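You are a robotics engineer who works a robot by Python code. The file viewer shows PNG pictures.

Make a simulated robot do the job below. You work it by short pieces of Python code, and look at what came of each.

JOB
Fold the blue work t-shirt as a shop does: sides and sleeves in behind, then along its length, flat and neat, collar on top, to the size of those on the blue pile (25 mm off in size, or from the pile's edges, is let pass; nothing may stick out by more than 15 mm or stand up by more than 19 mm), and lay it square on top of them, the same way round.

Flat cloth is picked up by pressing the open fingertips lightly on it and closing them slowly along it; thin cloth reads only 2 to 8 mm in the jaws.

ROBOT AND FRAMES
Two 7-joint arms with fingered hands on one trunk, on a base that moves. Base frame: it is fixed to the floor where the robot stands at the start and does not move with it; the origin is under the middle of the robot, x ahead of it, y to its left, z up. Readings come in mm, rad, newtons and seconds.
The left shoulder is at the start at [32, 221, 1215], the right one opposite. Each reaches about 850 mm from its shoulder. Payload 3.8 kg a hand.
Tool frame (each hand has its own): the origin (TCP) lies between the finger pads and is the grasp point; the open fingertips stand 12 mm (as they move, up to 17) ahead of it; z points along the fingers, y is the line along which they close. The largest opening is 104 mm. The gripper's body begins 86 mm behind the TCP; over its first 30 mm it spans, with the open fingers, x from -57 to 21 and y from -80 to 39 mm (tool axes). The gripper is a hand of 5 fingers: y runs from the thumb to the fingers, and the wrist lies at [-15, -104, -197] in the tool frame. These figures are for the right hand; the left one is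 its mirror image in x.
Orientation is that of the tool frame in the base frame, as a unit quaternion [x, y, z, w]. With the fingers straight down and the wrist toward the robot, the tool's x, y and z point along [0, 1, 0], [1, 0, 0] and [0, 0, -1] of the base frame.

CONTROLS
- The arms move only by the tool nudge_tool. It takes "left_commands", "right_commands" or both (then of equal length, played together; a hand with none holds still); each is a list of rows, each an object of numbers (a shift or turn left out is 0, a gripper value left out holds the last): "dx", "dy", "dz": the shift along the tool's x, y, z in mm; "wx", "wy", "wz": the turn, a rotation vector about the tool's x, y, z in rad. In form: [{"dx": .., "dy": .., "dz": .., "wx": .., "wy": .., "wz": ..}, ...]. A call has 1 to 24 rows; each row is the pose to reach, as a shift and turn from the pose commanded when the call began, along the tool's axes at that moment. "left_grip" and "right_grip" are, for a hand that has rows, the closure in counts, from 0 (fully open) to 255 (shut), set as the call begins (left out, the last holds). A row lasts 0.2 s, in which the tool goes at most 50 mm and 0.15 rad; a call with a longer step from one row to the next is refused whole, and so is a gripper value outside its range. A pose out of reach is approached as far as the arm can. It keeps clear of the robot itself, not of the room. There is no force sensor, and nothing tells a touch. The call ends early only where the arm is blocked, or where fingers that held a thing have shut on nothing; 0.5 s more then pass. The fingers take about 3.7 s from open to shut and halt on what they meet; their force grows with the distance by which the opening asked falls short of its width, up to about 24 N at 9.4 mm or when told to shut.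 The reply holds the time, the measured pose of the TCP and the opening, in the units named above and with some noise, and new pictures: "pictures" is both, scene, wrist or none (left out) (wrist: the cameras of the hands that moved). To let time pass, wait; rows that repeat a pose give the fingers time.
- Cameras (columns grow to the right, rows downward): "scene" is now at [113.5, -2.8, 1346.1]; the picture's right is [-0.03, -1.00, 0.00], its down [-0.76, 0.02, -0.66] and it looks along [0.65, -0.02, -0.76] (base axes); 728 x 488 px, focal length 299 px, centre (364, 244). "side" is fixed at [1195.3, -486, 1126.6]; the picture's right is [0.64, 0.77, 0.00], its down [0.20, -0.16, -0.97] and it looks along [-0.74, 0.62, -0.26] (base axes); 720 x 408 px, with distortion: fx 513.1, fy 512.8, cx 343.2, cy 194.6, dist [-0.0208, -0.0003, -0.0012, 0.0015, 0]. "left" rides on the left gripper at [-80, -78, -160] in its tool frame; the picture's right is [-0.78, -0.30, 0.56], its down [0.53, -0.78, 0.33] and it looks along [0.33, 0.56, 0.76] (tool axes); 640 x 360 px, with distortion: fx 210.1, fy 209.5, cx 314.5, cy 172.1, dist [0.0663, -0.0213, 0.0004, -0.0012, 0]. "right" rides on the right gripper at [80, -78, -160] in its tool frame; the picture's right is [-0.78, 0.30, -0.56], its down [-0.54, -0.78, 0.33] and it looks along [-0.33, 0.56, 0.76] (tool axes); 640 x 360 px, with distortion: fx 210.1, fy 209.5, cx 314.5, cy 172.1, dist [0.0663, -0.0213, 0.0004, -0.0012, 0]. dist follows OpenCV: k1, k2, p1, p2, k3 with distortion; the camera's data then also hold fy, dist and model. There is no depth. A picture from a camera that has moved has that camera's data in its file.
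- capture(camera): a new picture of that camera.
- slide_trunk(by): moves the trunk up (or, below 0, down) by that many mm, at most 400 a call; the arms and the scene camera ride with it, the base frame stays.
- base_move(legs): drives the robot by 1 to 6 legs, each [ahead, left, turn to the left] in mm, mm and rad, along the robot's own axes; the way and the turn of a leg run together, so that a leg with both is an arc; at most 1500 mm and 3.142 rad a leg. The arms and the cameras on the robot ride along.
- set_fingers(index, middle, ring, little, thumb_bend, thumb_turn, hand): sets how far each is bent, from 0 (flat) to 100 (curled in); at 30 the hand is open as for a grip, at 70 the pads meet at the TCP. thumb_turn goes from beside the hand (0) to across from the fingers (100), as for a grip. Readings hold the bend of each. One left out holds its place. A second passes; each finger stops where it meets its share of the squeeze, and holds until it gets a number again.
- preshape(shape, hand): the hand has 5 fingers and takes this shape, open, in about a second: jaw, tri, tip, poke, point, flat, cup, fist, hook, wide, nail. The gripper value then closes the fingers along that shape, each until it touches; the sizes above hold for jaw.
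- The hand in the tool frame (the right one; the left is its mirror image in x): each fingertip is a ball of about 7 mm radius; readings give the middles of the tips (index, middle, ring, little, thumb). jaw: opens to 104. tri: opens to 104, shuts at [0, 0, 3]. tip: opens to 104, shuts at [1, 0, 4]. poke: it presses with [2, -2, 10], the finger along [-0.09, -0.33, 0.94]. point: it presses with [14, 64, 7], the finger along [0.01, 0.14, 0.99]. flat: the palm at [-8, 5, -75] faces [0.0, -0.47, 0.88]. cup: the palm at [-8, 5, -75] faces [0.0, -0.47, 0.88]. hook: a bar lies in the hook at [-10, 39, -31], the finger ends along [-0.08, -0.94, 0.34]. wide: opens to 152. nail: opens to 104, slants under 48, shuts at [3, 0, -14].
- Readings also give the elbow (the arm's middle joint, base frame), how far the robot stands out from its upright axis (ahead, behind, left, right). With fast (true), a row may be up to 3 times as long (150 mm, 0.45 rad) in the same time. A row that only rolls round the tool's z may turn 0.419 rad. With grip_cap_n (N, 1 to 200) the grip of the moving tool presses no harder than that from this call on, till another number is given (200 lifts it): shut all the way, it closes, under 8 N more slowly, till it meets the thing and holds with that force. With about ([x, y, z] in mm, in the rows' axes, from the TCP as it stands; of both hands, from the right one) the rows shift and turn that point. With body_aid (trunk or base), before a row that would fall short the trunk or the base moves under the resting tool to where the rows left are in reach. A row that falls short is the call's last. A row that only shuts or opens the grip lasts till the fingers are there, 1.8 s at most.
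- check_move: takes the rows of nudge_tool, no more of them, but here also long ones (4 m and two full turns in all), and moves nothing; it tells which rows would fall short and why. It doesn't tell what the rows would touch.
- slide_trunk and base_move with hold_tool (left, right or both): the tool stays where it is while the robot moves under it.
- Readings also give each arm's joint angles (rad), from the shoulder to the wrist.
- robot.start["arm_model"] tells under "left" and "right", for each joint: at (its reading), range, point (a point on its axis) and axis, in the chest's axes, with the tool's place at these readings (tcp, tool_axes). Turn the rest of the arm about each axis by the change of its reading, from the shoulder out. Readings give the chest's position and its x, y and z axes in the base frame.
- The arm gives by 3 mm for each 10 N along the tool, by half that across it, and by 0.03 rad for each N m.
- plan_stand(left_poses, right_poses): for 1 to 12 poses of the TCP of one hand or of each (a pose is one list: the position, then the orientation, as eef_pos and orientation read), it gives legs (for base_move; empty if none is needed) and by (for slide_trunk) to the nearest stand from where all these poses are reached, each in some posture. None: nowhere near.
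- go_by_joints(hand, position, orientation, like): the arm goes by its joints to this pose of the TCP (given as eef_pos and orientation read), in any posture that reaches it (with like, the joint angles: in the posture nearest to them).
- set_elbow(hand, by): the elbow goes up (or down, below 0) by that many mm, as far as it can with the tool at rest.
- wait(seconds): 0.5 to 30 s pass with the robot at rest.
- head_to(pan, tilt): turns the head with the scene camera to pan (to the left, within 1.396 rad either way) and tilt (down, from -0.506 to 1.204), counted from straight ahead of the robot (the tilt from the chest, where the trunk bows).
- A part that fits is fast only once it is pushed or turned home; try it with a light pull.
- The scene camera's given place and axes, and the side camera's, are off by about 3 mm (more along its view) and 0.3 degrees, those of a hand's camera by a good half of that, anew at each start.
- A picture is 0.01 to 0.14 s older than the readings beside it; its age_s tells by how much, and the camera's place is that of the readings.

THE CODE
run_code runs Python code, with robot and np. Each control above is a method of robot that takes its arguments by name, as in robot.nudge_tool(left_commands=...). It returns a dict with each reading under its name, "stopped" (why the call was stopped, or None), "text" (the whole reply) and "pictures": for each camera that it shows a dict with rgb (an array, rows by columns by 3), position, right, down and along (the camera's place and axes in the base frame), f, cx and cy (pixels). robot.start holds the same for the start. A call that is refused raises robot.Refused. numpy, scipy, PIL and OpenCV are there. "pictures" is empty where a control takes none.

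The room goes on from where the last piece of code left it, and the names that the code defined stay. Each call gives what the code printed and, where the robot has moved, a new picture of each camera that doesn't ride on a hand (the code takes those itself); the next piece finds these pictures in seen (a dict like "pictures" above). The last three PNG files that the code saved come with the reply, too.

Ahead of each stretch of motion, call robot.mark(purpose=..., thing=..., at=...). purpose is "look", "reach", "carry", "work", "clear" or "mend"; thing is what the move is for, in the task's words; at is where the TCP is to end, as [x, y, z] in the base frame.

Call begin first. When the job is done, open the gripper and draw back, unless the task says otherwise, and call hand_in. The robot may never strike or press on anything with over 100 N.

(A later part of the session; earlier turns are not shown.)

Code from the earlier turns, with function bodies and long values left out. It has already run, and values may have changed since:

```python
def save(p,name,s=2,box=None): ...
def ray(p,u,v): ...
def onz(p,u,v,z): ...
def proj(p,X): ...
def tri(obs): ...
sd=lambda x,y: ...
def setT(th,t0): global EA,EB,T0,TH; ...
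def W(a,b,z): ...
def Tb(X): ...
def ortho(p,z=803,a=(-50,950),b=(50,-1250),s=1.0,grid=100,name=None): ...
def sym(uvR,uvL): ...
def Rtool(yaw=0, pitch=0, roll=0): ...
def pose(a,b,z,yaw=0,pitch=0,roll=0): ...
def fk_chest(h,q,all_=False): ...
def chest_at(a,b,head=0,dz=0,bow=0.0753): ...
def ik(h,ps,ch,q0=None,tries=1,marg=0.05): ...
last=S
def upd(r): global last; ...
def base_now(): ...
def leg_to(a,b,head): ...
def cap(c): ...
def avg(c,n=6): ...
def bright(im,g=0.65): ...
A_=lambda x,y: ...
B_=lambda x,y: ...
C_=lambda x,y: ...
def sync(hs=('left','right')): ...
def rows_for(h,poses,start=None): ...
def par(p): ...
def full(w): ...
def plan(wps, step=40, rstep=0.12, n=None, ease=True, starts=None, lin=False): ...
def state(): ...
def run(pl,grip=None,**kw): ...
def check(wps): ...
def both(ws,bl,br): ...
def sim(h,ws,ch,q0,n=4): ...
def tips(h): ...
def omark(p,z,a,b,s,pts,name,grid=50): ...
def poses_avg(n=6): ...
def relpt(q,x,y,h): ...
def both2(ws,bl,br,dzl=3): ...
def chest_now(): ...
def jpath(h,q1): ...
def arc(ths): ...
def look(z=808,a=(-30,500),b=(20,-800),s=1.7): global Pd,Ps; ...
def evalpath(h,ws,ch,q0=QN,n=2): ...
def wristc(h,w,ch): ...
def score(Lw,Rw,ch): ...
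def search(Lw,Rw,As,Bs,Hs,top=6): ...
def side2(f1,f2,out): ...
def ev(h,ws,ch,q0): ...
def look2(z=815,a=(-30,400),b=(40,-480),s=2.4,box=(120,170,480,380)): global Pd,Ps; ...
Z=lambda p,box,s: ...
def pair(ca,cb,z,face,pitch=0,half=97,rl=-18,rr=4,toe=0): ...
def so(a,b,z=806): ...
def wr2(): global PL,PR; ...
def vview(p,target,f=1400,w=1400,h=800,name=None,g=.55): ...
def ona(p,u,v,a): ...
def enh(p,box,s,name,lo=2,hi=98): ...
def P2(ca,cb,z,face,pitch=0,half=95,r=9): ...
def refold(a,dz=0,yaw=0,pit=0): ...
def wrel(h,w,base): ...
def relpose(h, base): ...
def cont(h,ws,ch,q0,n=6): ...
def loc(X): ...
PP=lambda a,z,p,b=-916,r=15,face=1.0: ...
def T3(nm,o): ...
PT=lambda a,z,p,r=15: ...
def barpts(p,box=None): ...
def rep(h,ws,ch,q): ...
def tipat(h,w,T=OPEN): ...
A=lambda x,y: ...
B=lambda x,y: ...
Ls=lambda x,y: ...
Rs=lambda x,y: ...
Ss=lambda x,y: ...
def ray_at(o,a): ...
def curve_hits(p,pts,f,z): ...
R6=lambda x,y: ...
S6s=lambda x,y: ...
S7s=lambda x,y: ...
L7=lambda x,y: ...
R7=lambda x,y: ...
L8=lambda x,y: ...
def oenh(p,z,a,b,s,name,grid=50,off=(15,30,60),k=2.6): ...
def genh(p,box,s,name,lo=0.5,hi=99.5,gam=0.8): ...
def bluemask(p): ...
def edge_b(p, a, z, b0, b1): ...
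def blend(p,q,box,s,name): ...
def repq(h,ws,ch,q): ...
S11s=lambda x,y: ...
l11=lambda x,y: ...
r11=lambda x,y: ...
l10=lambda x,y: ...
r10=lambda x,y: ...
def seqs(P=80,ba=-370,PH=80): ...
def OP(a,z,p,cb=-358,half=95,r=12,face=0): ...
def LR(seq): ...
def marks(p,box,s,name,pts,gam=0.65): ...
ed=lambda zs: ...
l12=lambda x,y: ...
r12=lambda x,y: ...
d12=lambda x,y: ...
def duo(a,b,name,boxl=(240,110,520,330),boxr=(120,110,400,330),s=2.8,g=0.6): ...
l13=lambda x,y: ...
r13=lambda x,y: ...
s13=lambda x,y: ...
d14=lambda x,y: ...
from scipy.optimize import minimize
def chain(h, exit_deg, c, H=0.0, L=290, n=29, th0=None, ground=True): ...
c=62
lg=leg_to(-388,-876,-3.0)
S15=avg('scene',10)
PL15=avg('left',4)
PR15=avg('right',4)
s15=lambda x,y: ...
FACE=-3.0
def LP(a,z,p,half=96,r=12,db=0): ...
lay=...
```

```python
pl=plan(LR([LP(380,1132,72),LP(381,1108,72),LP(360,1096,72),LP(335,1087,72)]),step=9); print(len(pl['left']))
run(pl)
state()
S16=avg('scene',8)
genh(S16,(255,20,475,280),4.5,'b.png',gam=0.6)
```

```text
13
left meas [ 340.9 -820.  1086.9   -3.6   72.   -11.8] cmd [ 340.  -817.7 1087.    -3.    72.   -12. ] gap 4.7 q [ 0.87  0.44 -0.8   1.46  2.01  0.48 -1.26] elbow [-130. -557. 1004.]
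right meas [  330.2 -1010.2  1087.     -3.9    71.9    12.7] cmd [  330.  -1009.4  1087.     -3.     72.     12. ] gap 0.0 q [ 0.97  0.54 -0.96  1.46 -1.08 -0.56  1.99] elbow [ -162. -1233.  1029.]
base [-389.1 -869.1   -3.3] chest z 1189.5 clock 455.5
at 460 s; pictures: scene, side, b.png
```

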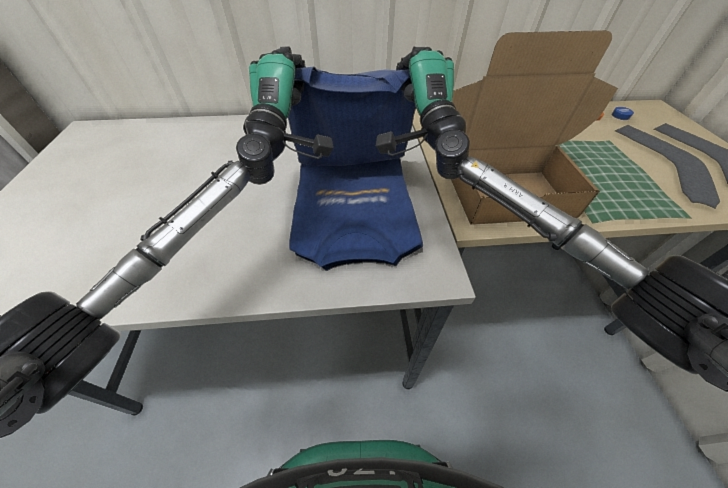

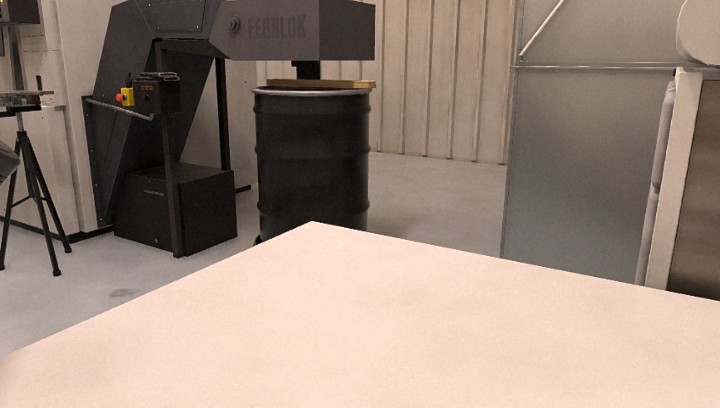

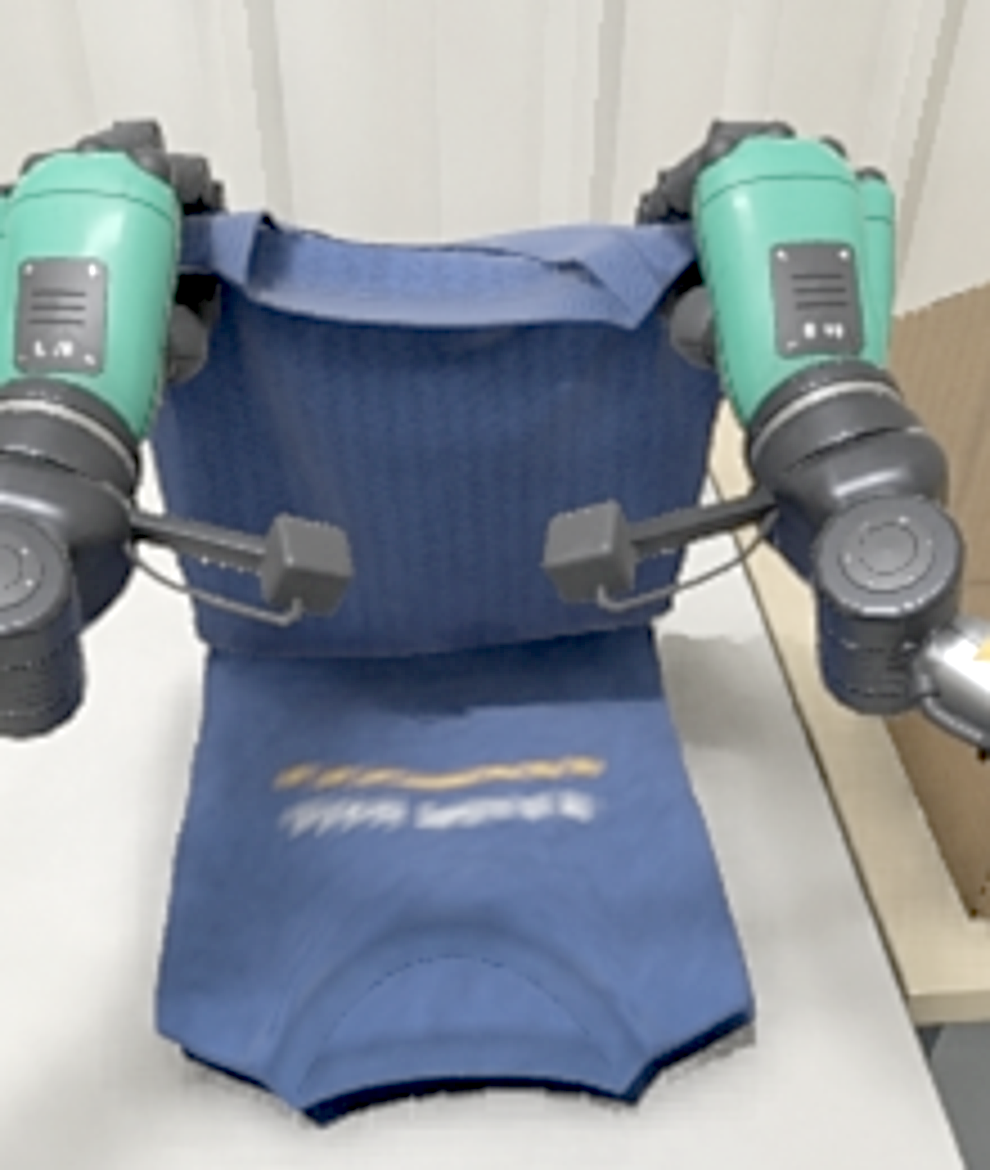

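```python
pl=plan(LR([LP(305,1070,72),LP(272,1041,71),LP(246,1014,70),LP(220,986,68),LP(198,956,65)]),step=13); print(len(pl['left']))
run(pl)
state()
S16=avg('scene',8); PL16=avg('left',5); PR16=avg('right',5)
genh(S16,(255,110,475,300),5.5,'b.png',gam=0.6)
duo(PL16,PR16,'w.png',boxl=(200,0,640,360),boxr=(0,0,440,360),s=1.8)
```

```text
17
left meas [ 203.1 -812.3  956.3   -3.8   64.9  -11.3] cmd [ 203.  -810.5  956.    -3.    65.   -12. ] gap 4.7 q [ 0.45  0.65 -0.85  1.85  1.93  0.69 -1.25] elbow [-230. -499.  960.]
right meas [  192.7 -1003.3   956.     -3.4    64.9    12.5] cmd [  193.  -1002.2   956.     -3.     65.     12. ] gap 0.0 q [ 0.6   0.75 -1.03  1.86 -1.16 -0.8   2.  ] elbow [ -254. -1280.   990.]
base [-389.1 -869.1   -3.3] chest z 1189.2 clock 468.8
at 477 s; pictures: scene, side, b.png, w.png
```

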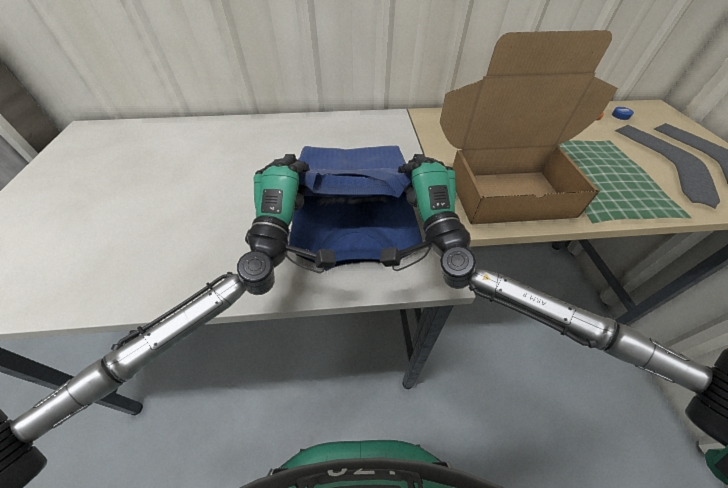

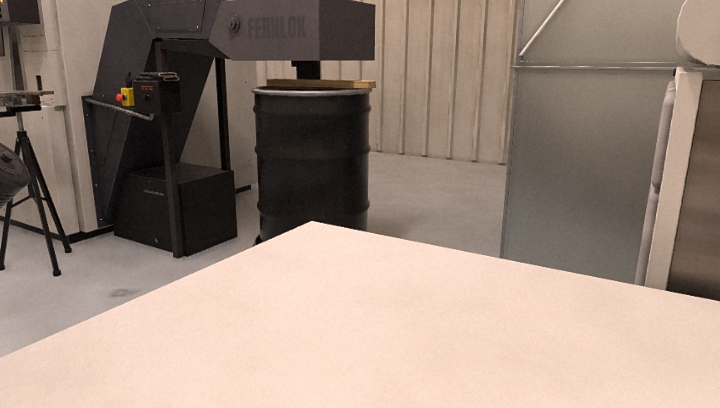

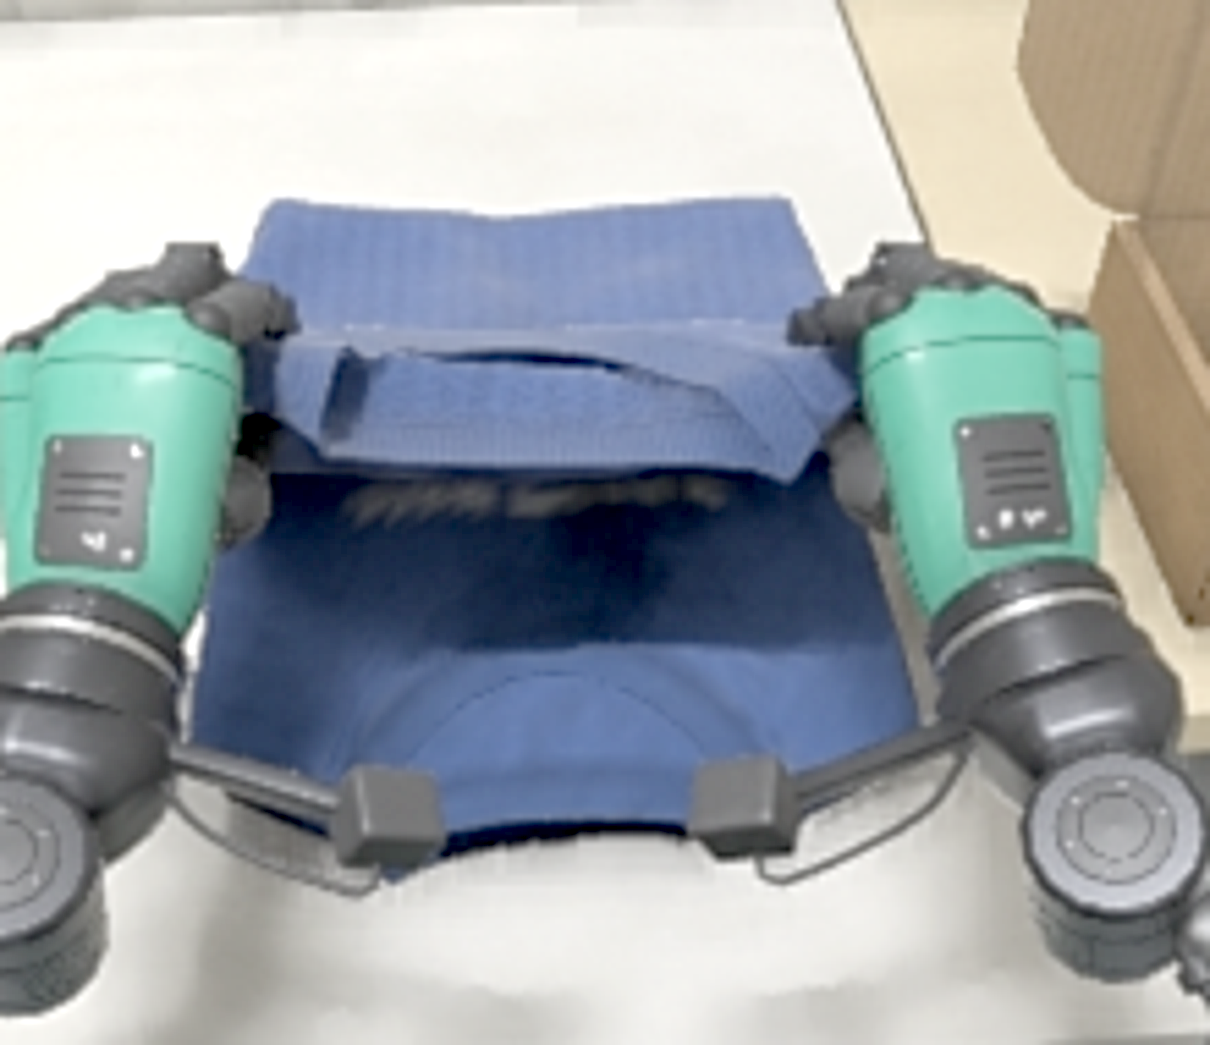

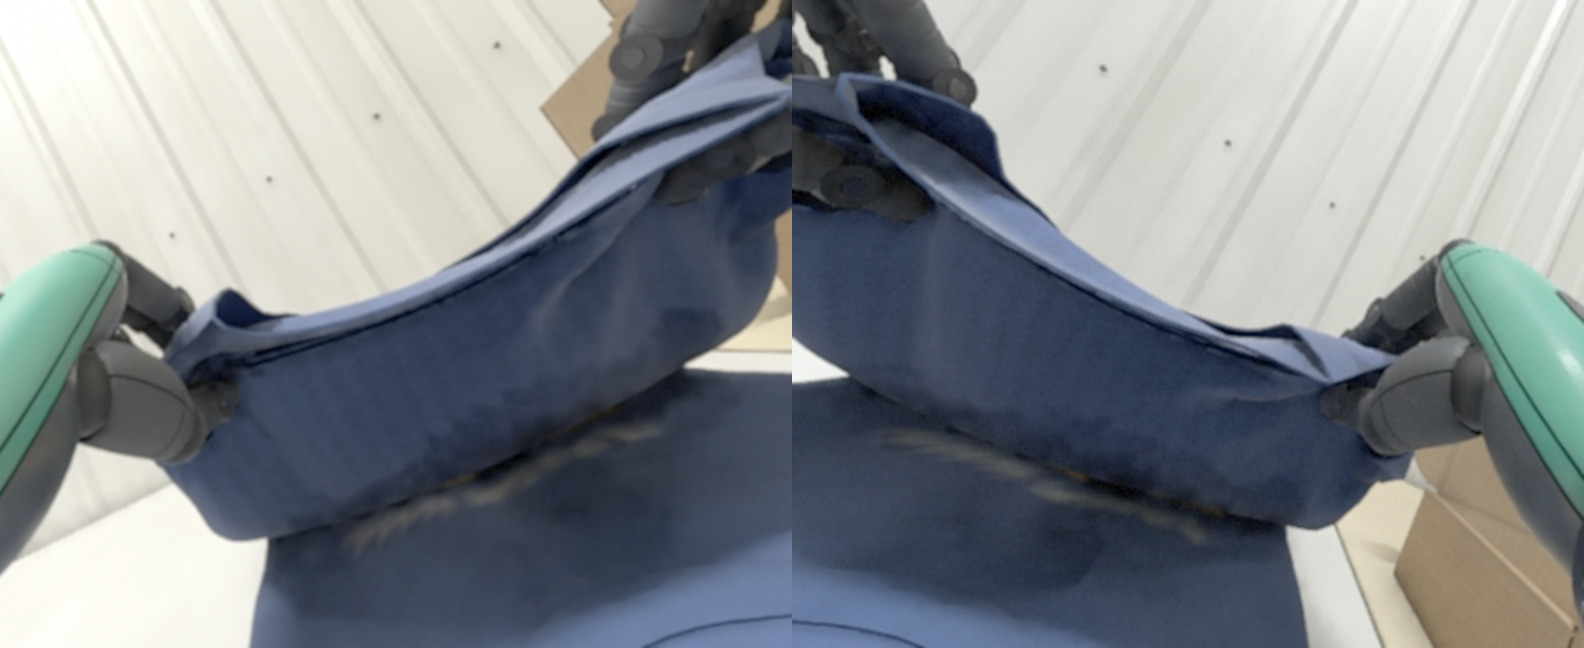

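```python
state()
```

```text
left meas [ 203.1 -812.3  956.3   -3.8   64.9  -11.3] cmd [ 203.  -810.5  956.    -3.    65.   -12. ] gap 4.7 q [ 0.45  0.65 -0.85  1.85  1.93  0.69 -1.25] elbow [-230. -499.  960.]
right meas [  192.7 -1003.3   956.     -3.4    64.9    12.5] cmd [  193.  -1002.2   956.     -3.     65.     12. ] gap 0.0 q [ 0.6   0.75 -1.03  1.86 -1.16 -0.8   2.  ] elbow [ -254. -1280.   990.]
base [-389.1 -869.1   -3.3] chest z 1189.2 clock 468.8
at 477 s; pictures: none, as the robot has not moved
```

```python
S17=avg('scene',8); PL=avg('left',5); PR=avg('right',5)
genh(S17,(230,90,500,330),4,'s17.png')
duo(PL,PR,'d17.png',boxl=(160,60,600,360),boxr=(40,60,480,360),s=2)
```

```text
at 477 s; pictures: s17.png, d17.png
```

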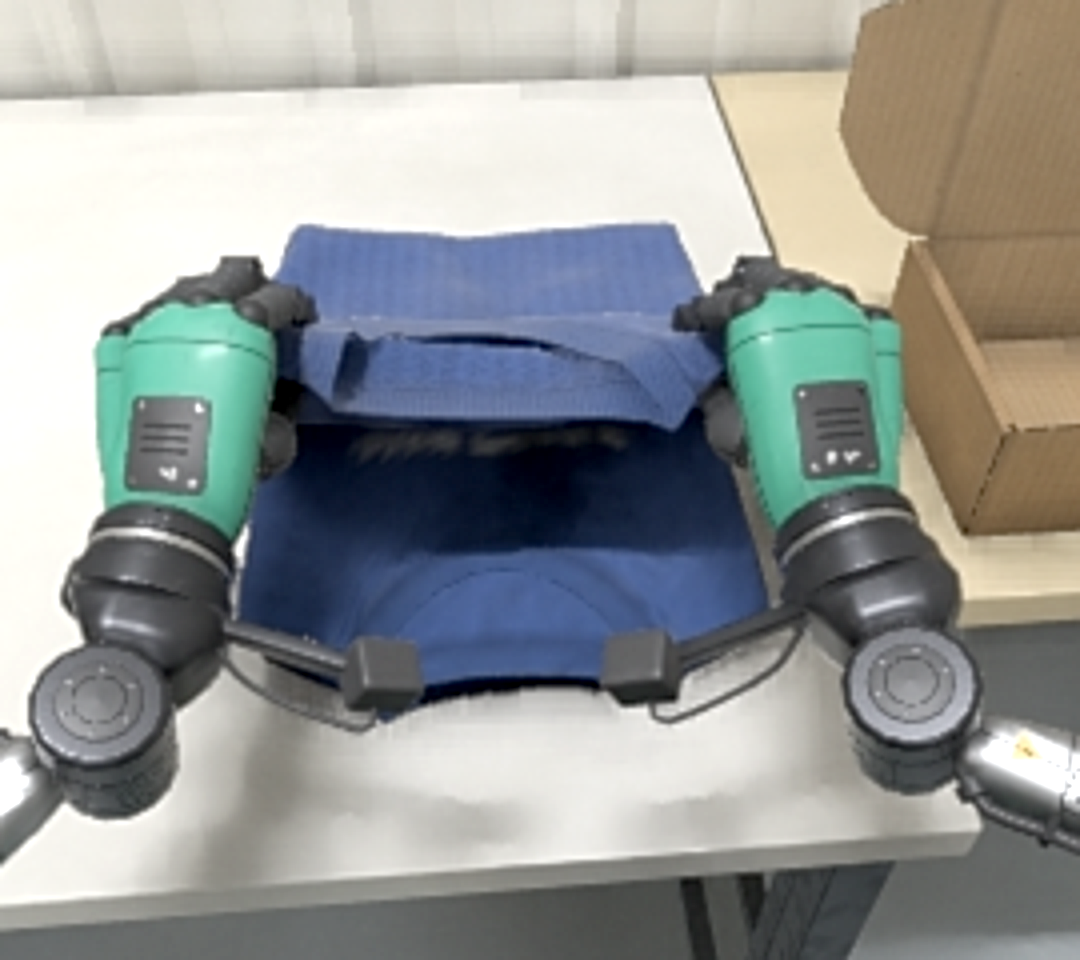

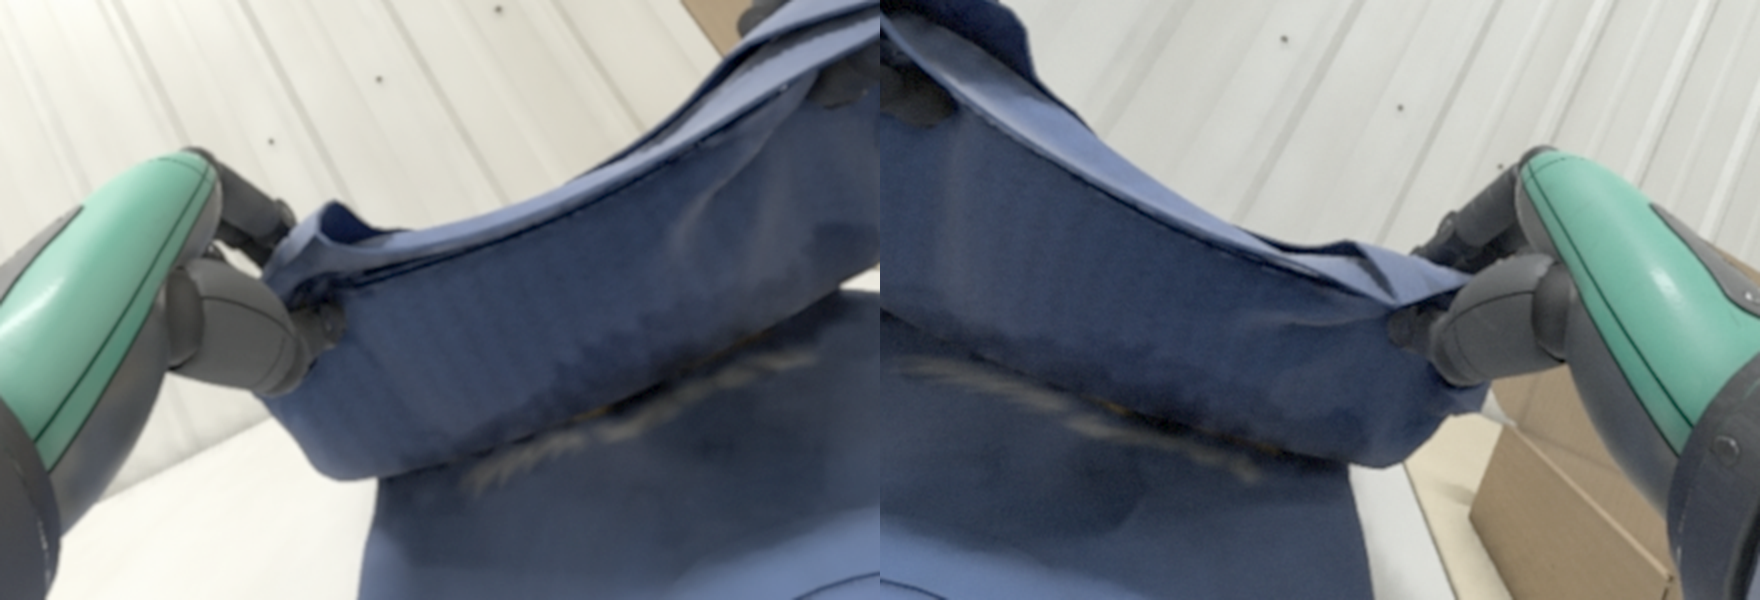

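```python
for nm,(u,v) in dict(L=(304.5,146.5),M=(347.5,149.5),R=(398,146)).items():
    print(nm,[np.round(onz(S17,u,v,z),0) for z in (845,855,865,875)])
print('pile corners in S17', [np.round(proj(S17,W(*x)),1) for x in [(445,-774,832),(425,-1042,832),(438,-905,832)]])
# hand cams
for nm,p,(u,v) in [('L bulge',PL,(160+325/2,60+475/2)),('L pile edge',PL,(160+378/2,60+480/2)),('L pile edge2',PL,(160+360/2,60+590/2)),('R bulge',PR,(40+(1392-880)/2,60+465/2)),('R pile edge',PR,(40+(1348-880)/2,60+467/2))]:
    print(nm,[np.round(onz(p,u,v,z),0) for z in (835,845,855,865)])
blend(S17,S15,(280,125,430,200),7,'bl.png')
```

```text
L [array([1067., -475.,  845.]), array([1053., -482.,  855.]), array([1038., -489.,  865.]), array([1023., -495.,  875.])]
M [array([1080., -595.,  845.]), array([1065., -599.,  855.]), array([1050., -604.,  865.]), array([1036., -608.,  875.])]
R [array([1128., -728.,  845.]), array([1113., -729.,  855.]), array([1097., -731.,  865.]), array([1081., -732.,  875.])]
pile corners in S17 [array([[301.2, 158.2]]), array([[399.3, 157.5]]), array([[349.2, 157.2]])]
L bulge [array([ 933., -465.,  835.]), array([ 910., -482.,  845.]), array([ 886., -499.,  855.]), array([ 863., -516.,  865.])]
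L pile edge [array([ 907., -521.,  835.]), array([ 885., -534.,  845.]), array([ 864., -547.,  855.]), array([ 843., -559.,  865.])]
L pile edge2 [array([ 818., -542.,  835.]), array([ 804., -553.,  845.]), array([ 790., -564.,  855.]), array([ 776., -575.,  865.])]
R bulge [array([1021., -801.,  835.]), array([ 992., -799.,  845.]), array([ 964., -797.,  855.]), array([ 935., -795.,  865.])]
R pile edge [array([ 982., -772.,  835.]), array([ 957., -773.,  845.]), array([ 931., -773.,  855.]), array([ 906., -774.,  865.])]
at 477 s; pictures: bl.png
```

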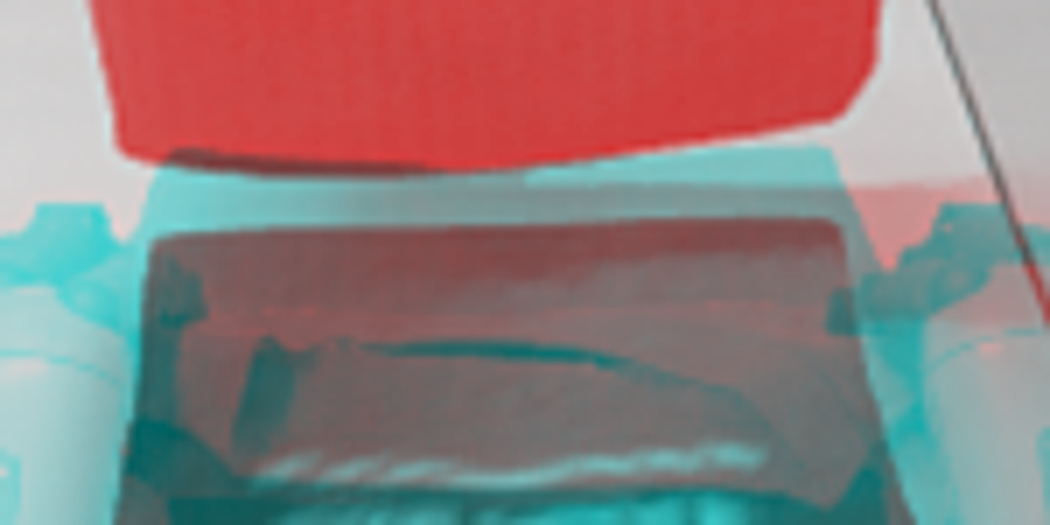

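```python
for nm,(u,v) in dict(L=(304.5,146.5),M=(347.5,149.5),R=(398,146)).items():
    print(nm,[np.round(Tb(onz(S17,u,v,z)),0) for z in (845,855,865,875)])
for nm,p,(u,v) in [('L bulge',PL,(160+325/2,60+475/2)),('L pile edge',PL,(160+378/2,60+480/2)),('L pile edge2',PL,(160+360/2,60+590/2)),('R bulge',PR,(40+(1392-880)/2,60+465/2)),('R pile edge',PR,(40+(1348-880)/2,60+467/2))]:
    print(nm,[np.round(Tb(onz(p,u,v,z)),0) for z in (835,845,855,865,875)])
genh(PL,(200,150,520,360),4,'pl.png',gam=0.55)
genh(PR,(120,150,440,360),4,'pr.png',gam=0.55)
```

```text
L [array([ 480., -784.,  845.]), array([ 464., -786.,  855.]), array([ 449., -788.,  865.]), array([ 433., -790.,  875.])]
M [array([ 456., -902.,  845.]), array([ 440., -901.,  855.]), array([ 425., -901.,  865.]), array([ 409., -900.,  875.])]
R [array([  461., -1043.,   845.]), array([  445., -1040.,   855.]), array([  430., -1036.,   865.]), array([  414., -1033.,   875.])]
L bulge [array([ 356., -733.,  835.]), array([ 329., -742.,  845.]), array([ 301., -751.,  855.]), array([ 273., -760.,  865.]), array([ 246., -769.,  875.])]
L pile edge [array([ 313., -778.,  835.]), array([ 289., -784.,  845.]), array([ 265., -789.,  855.]), array([ 241., -795.,  865.]), array([ 217., -800.,  875.])]
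L pile edge2 [array([ 223., -770.,  835.]), array([ 206., -776.,  845.]), array([ 189., -782.,  855.]), array([ 172., -788.,  865.]), array([ 155., -795.,  875.])]
R bulge [array([  336., -1080.,   835.]), array([  309., -1069.,   845.]), array([  283., -1058.,   855.]), array([  256., -1048.,   865.]), array([  230., -1037.,   875.])]
R pile edge [array([  308., -1040.,   835.]), array([  283., -1033.,   845.]), array([  259., -1025.,   855.]), array([  235., -1018.,   865.]), array([  211., -1010.,   875.])]
at 477 s; pictures: pl.png, pr.png
```

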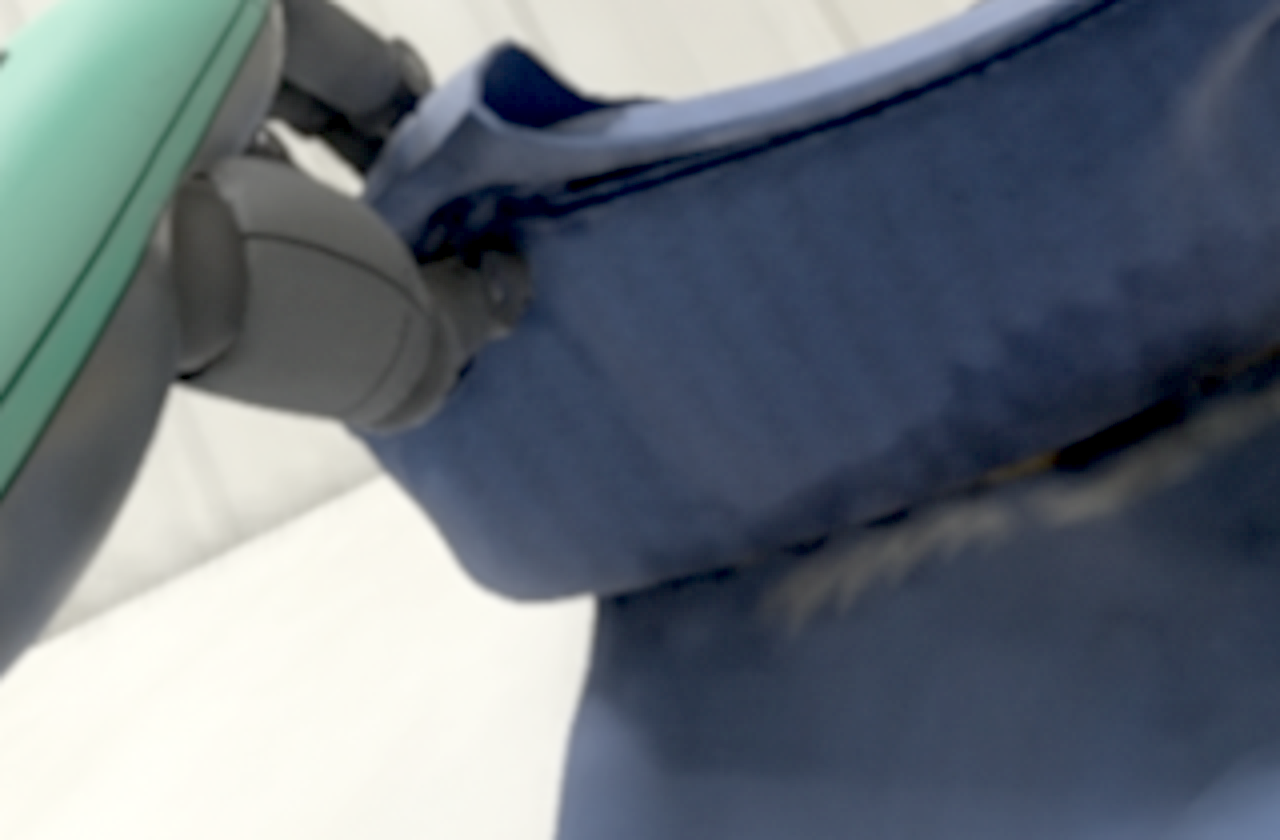

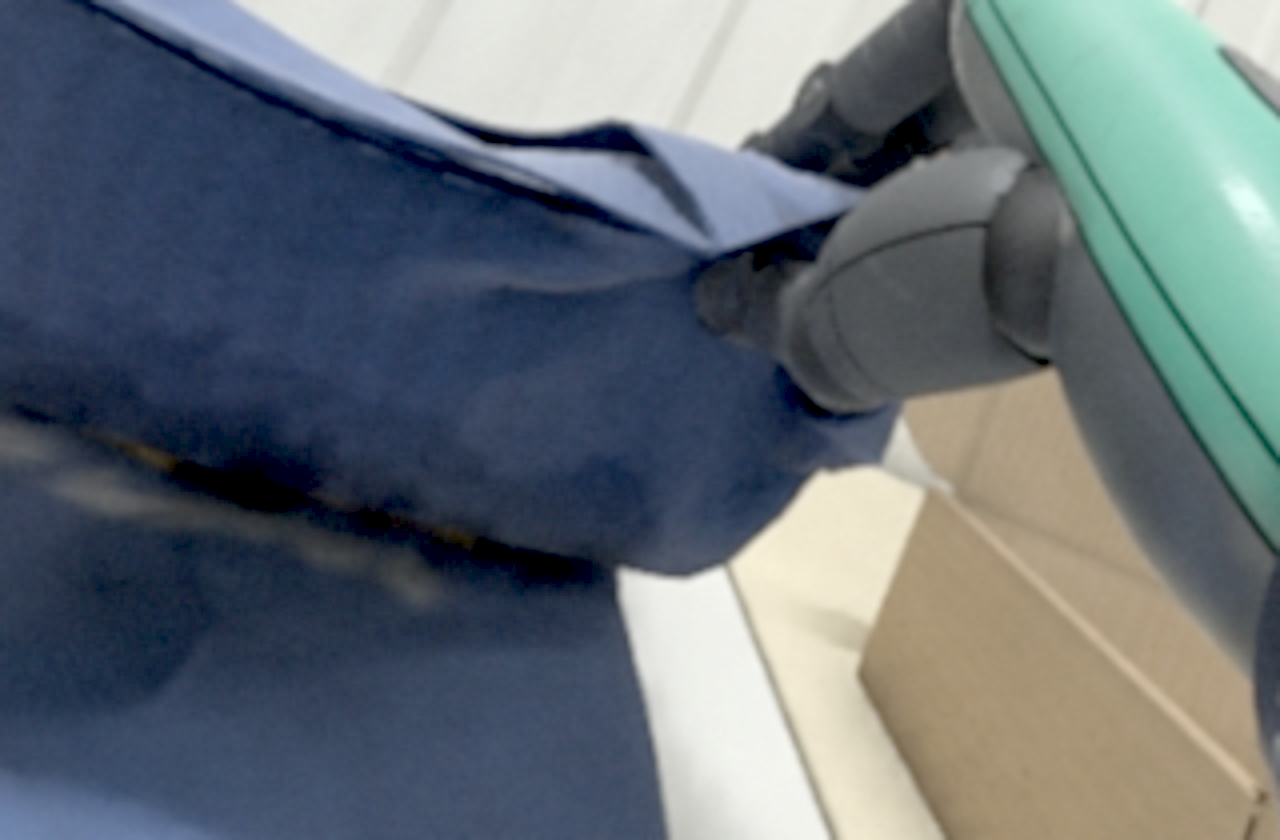

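```python
seq=[LP(179,928,62),LP(167,903,59),LP(160,883,57),LP(155,863,55)]
check(LR(seq))
```

```text
every row is in reach
left fingertips at the last pose, as now bent (base frame): [[782.0, -601.0, 871.0], [778.0, -586.0, 868.0], [772.0, -569.0, 865.0], [760.0, -556.0, 869.0], [767.0, -600.0, 857.0]]
right fingertips at the last pose, as now bent (base frame): [[824.0, -774.0, 866.0], [832.0, -791.0, 863.0], [833.0, -808.0, 860.0], [830.0, -827.0, 866.0], [816.0, -785.0, 850.0]]
at 477 s; pictures: scene, side
```

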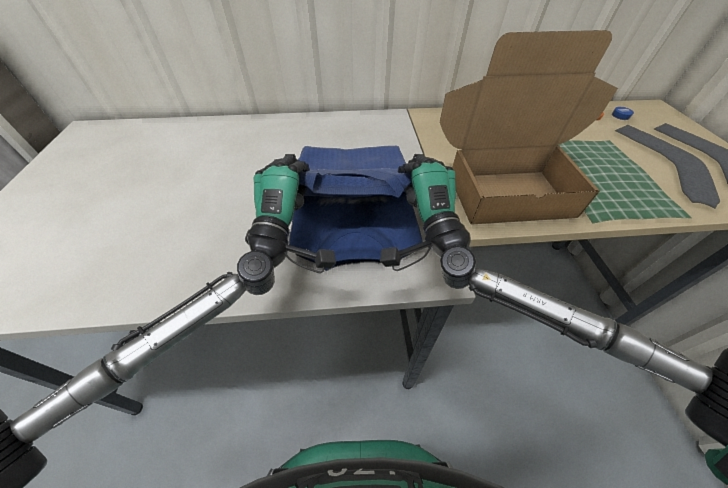

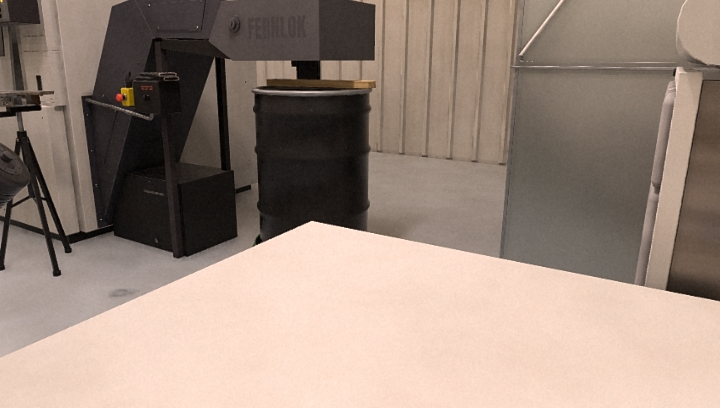

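```python
robot.mark(purpose='carry',thing='folded blue t-shirt',at=[float(x) for x in W(155,-904,863)])
r=run(plan(LR(seq),step=16))
state()
S18=avg('scene',8); PL=avg('left',5); PR=avg('right',5)
genh(S18,(250,110,480,310),4.5,'s18.png',gam=0.65)
duo(PL,PR,'d18.png',boxl=(160,60,600,360),boxr=(40,60,480,360),s=2)
```

```text
left meas [ 159.8 -809.   864.6   -3.7   55.   -11.5] cmd [ 160.  -808.2  863.    -3.    55.   -12. ] gap 4.7 q [ 0.32  0.66 -0.89  1.84  1.95  0.71 -1.23] elbow [-260. -494.  951.]
right meas [  149.6 -1000.8   864.5    -2.9    55.1    12. ] cmd [  150. -1000.   863.    -3.    55.    12.] gap 0.0 q [ 0.48  0.77 -1.09  1.84 -1.14 -0.82  2.02] elbow [ -280. -1281.   978.]
base [-389.1 -869.1   -3.3] chest z 1189.3 clock 479.4
at 480 s; pictures: scene, side, s18.png, d18.png
```

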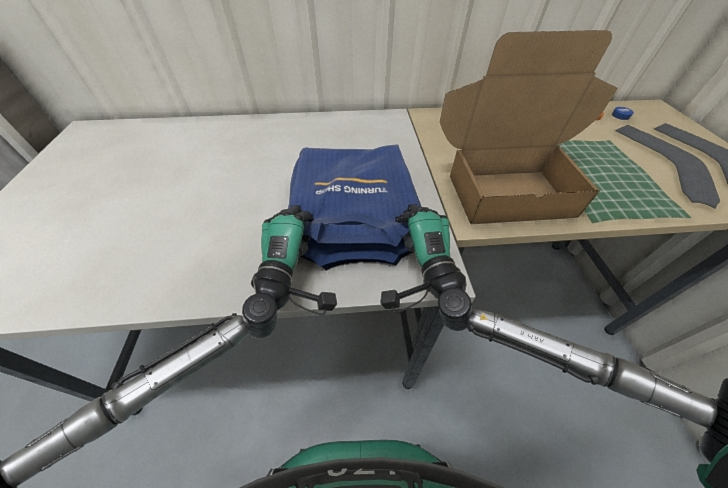

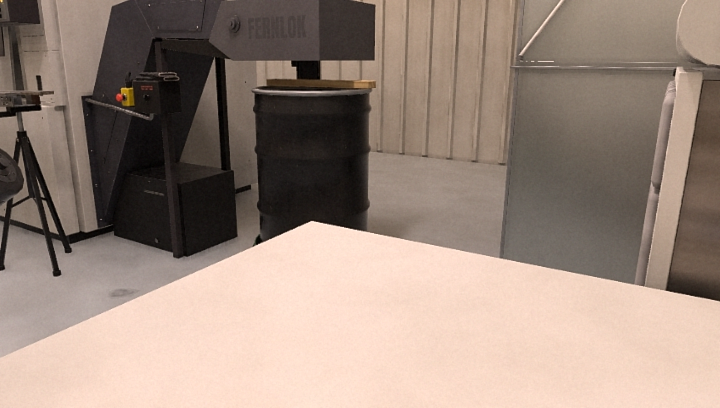

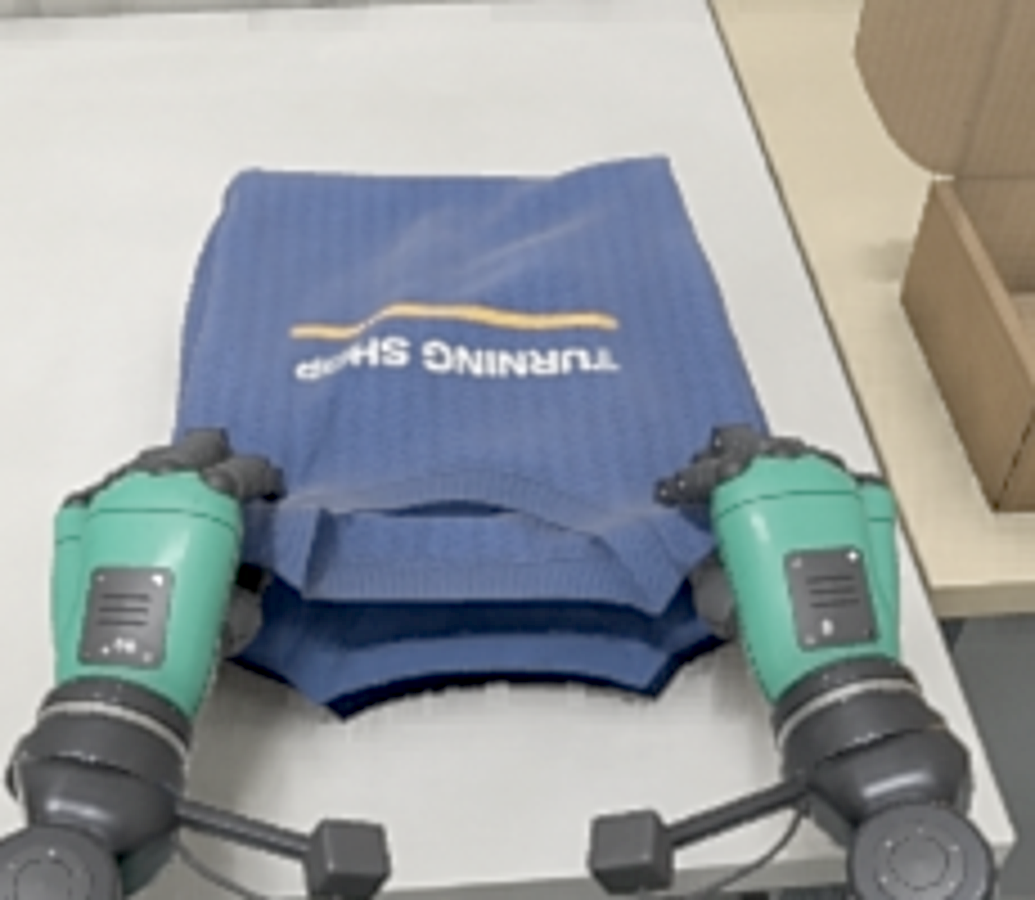

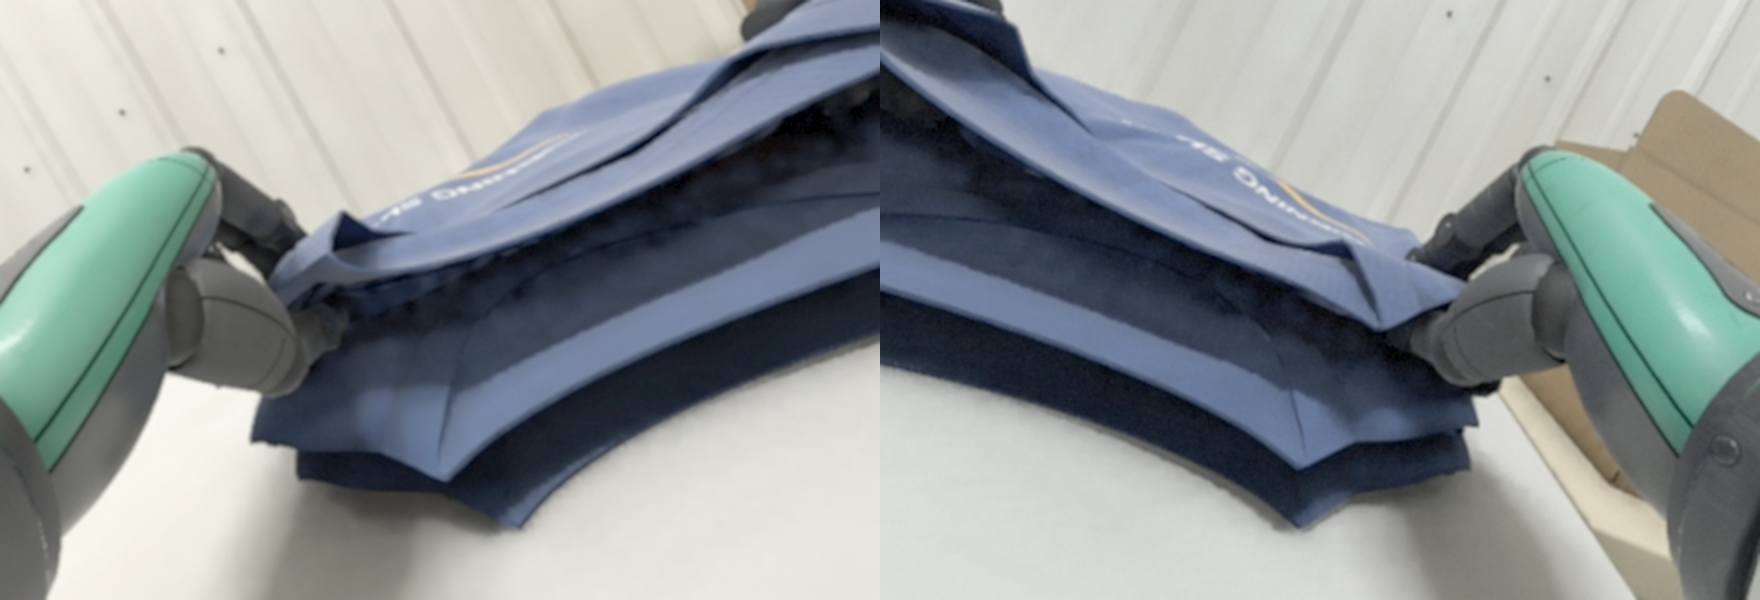

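```python
genh(PL,(270,100,520,250),6,'pl.png',gam=0.7)
genh(PR,(110,90,360,240),6,'pr.png',gam=0.7)
genh(S18,(280,135,430,270),9,'s18.png',gam=0.7)
T3('neck R',[(S18,396.7,246),(PR,291,225)])
```

```text
neck R [  90.8 -977.3  862.8] [[-0.3, -0.0], [0.8, 0.4]]
at 480 s; pictures: pl.png, pr.png, s18.png
```

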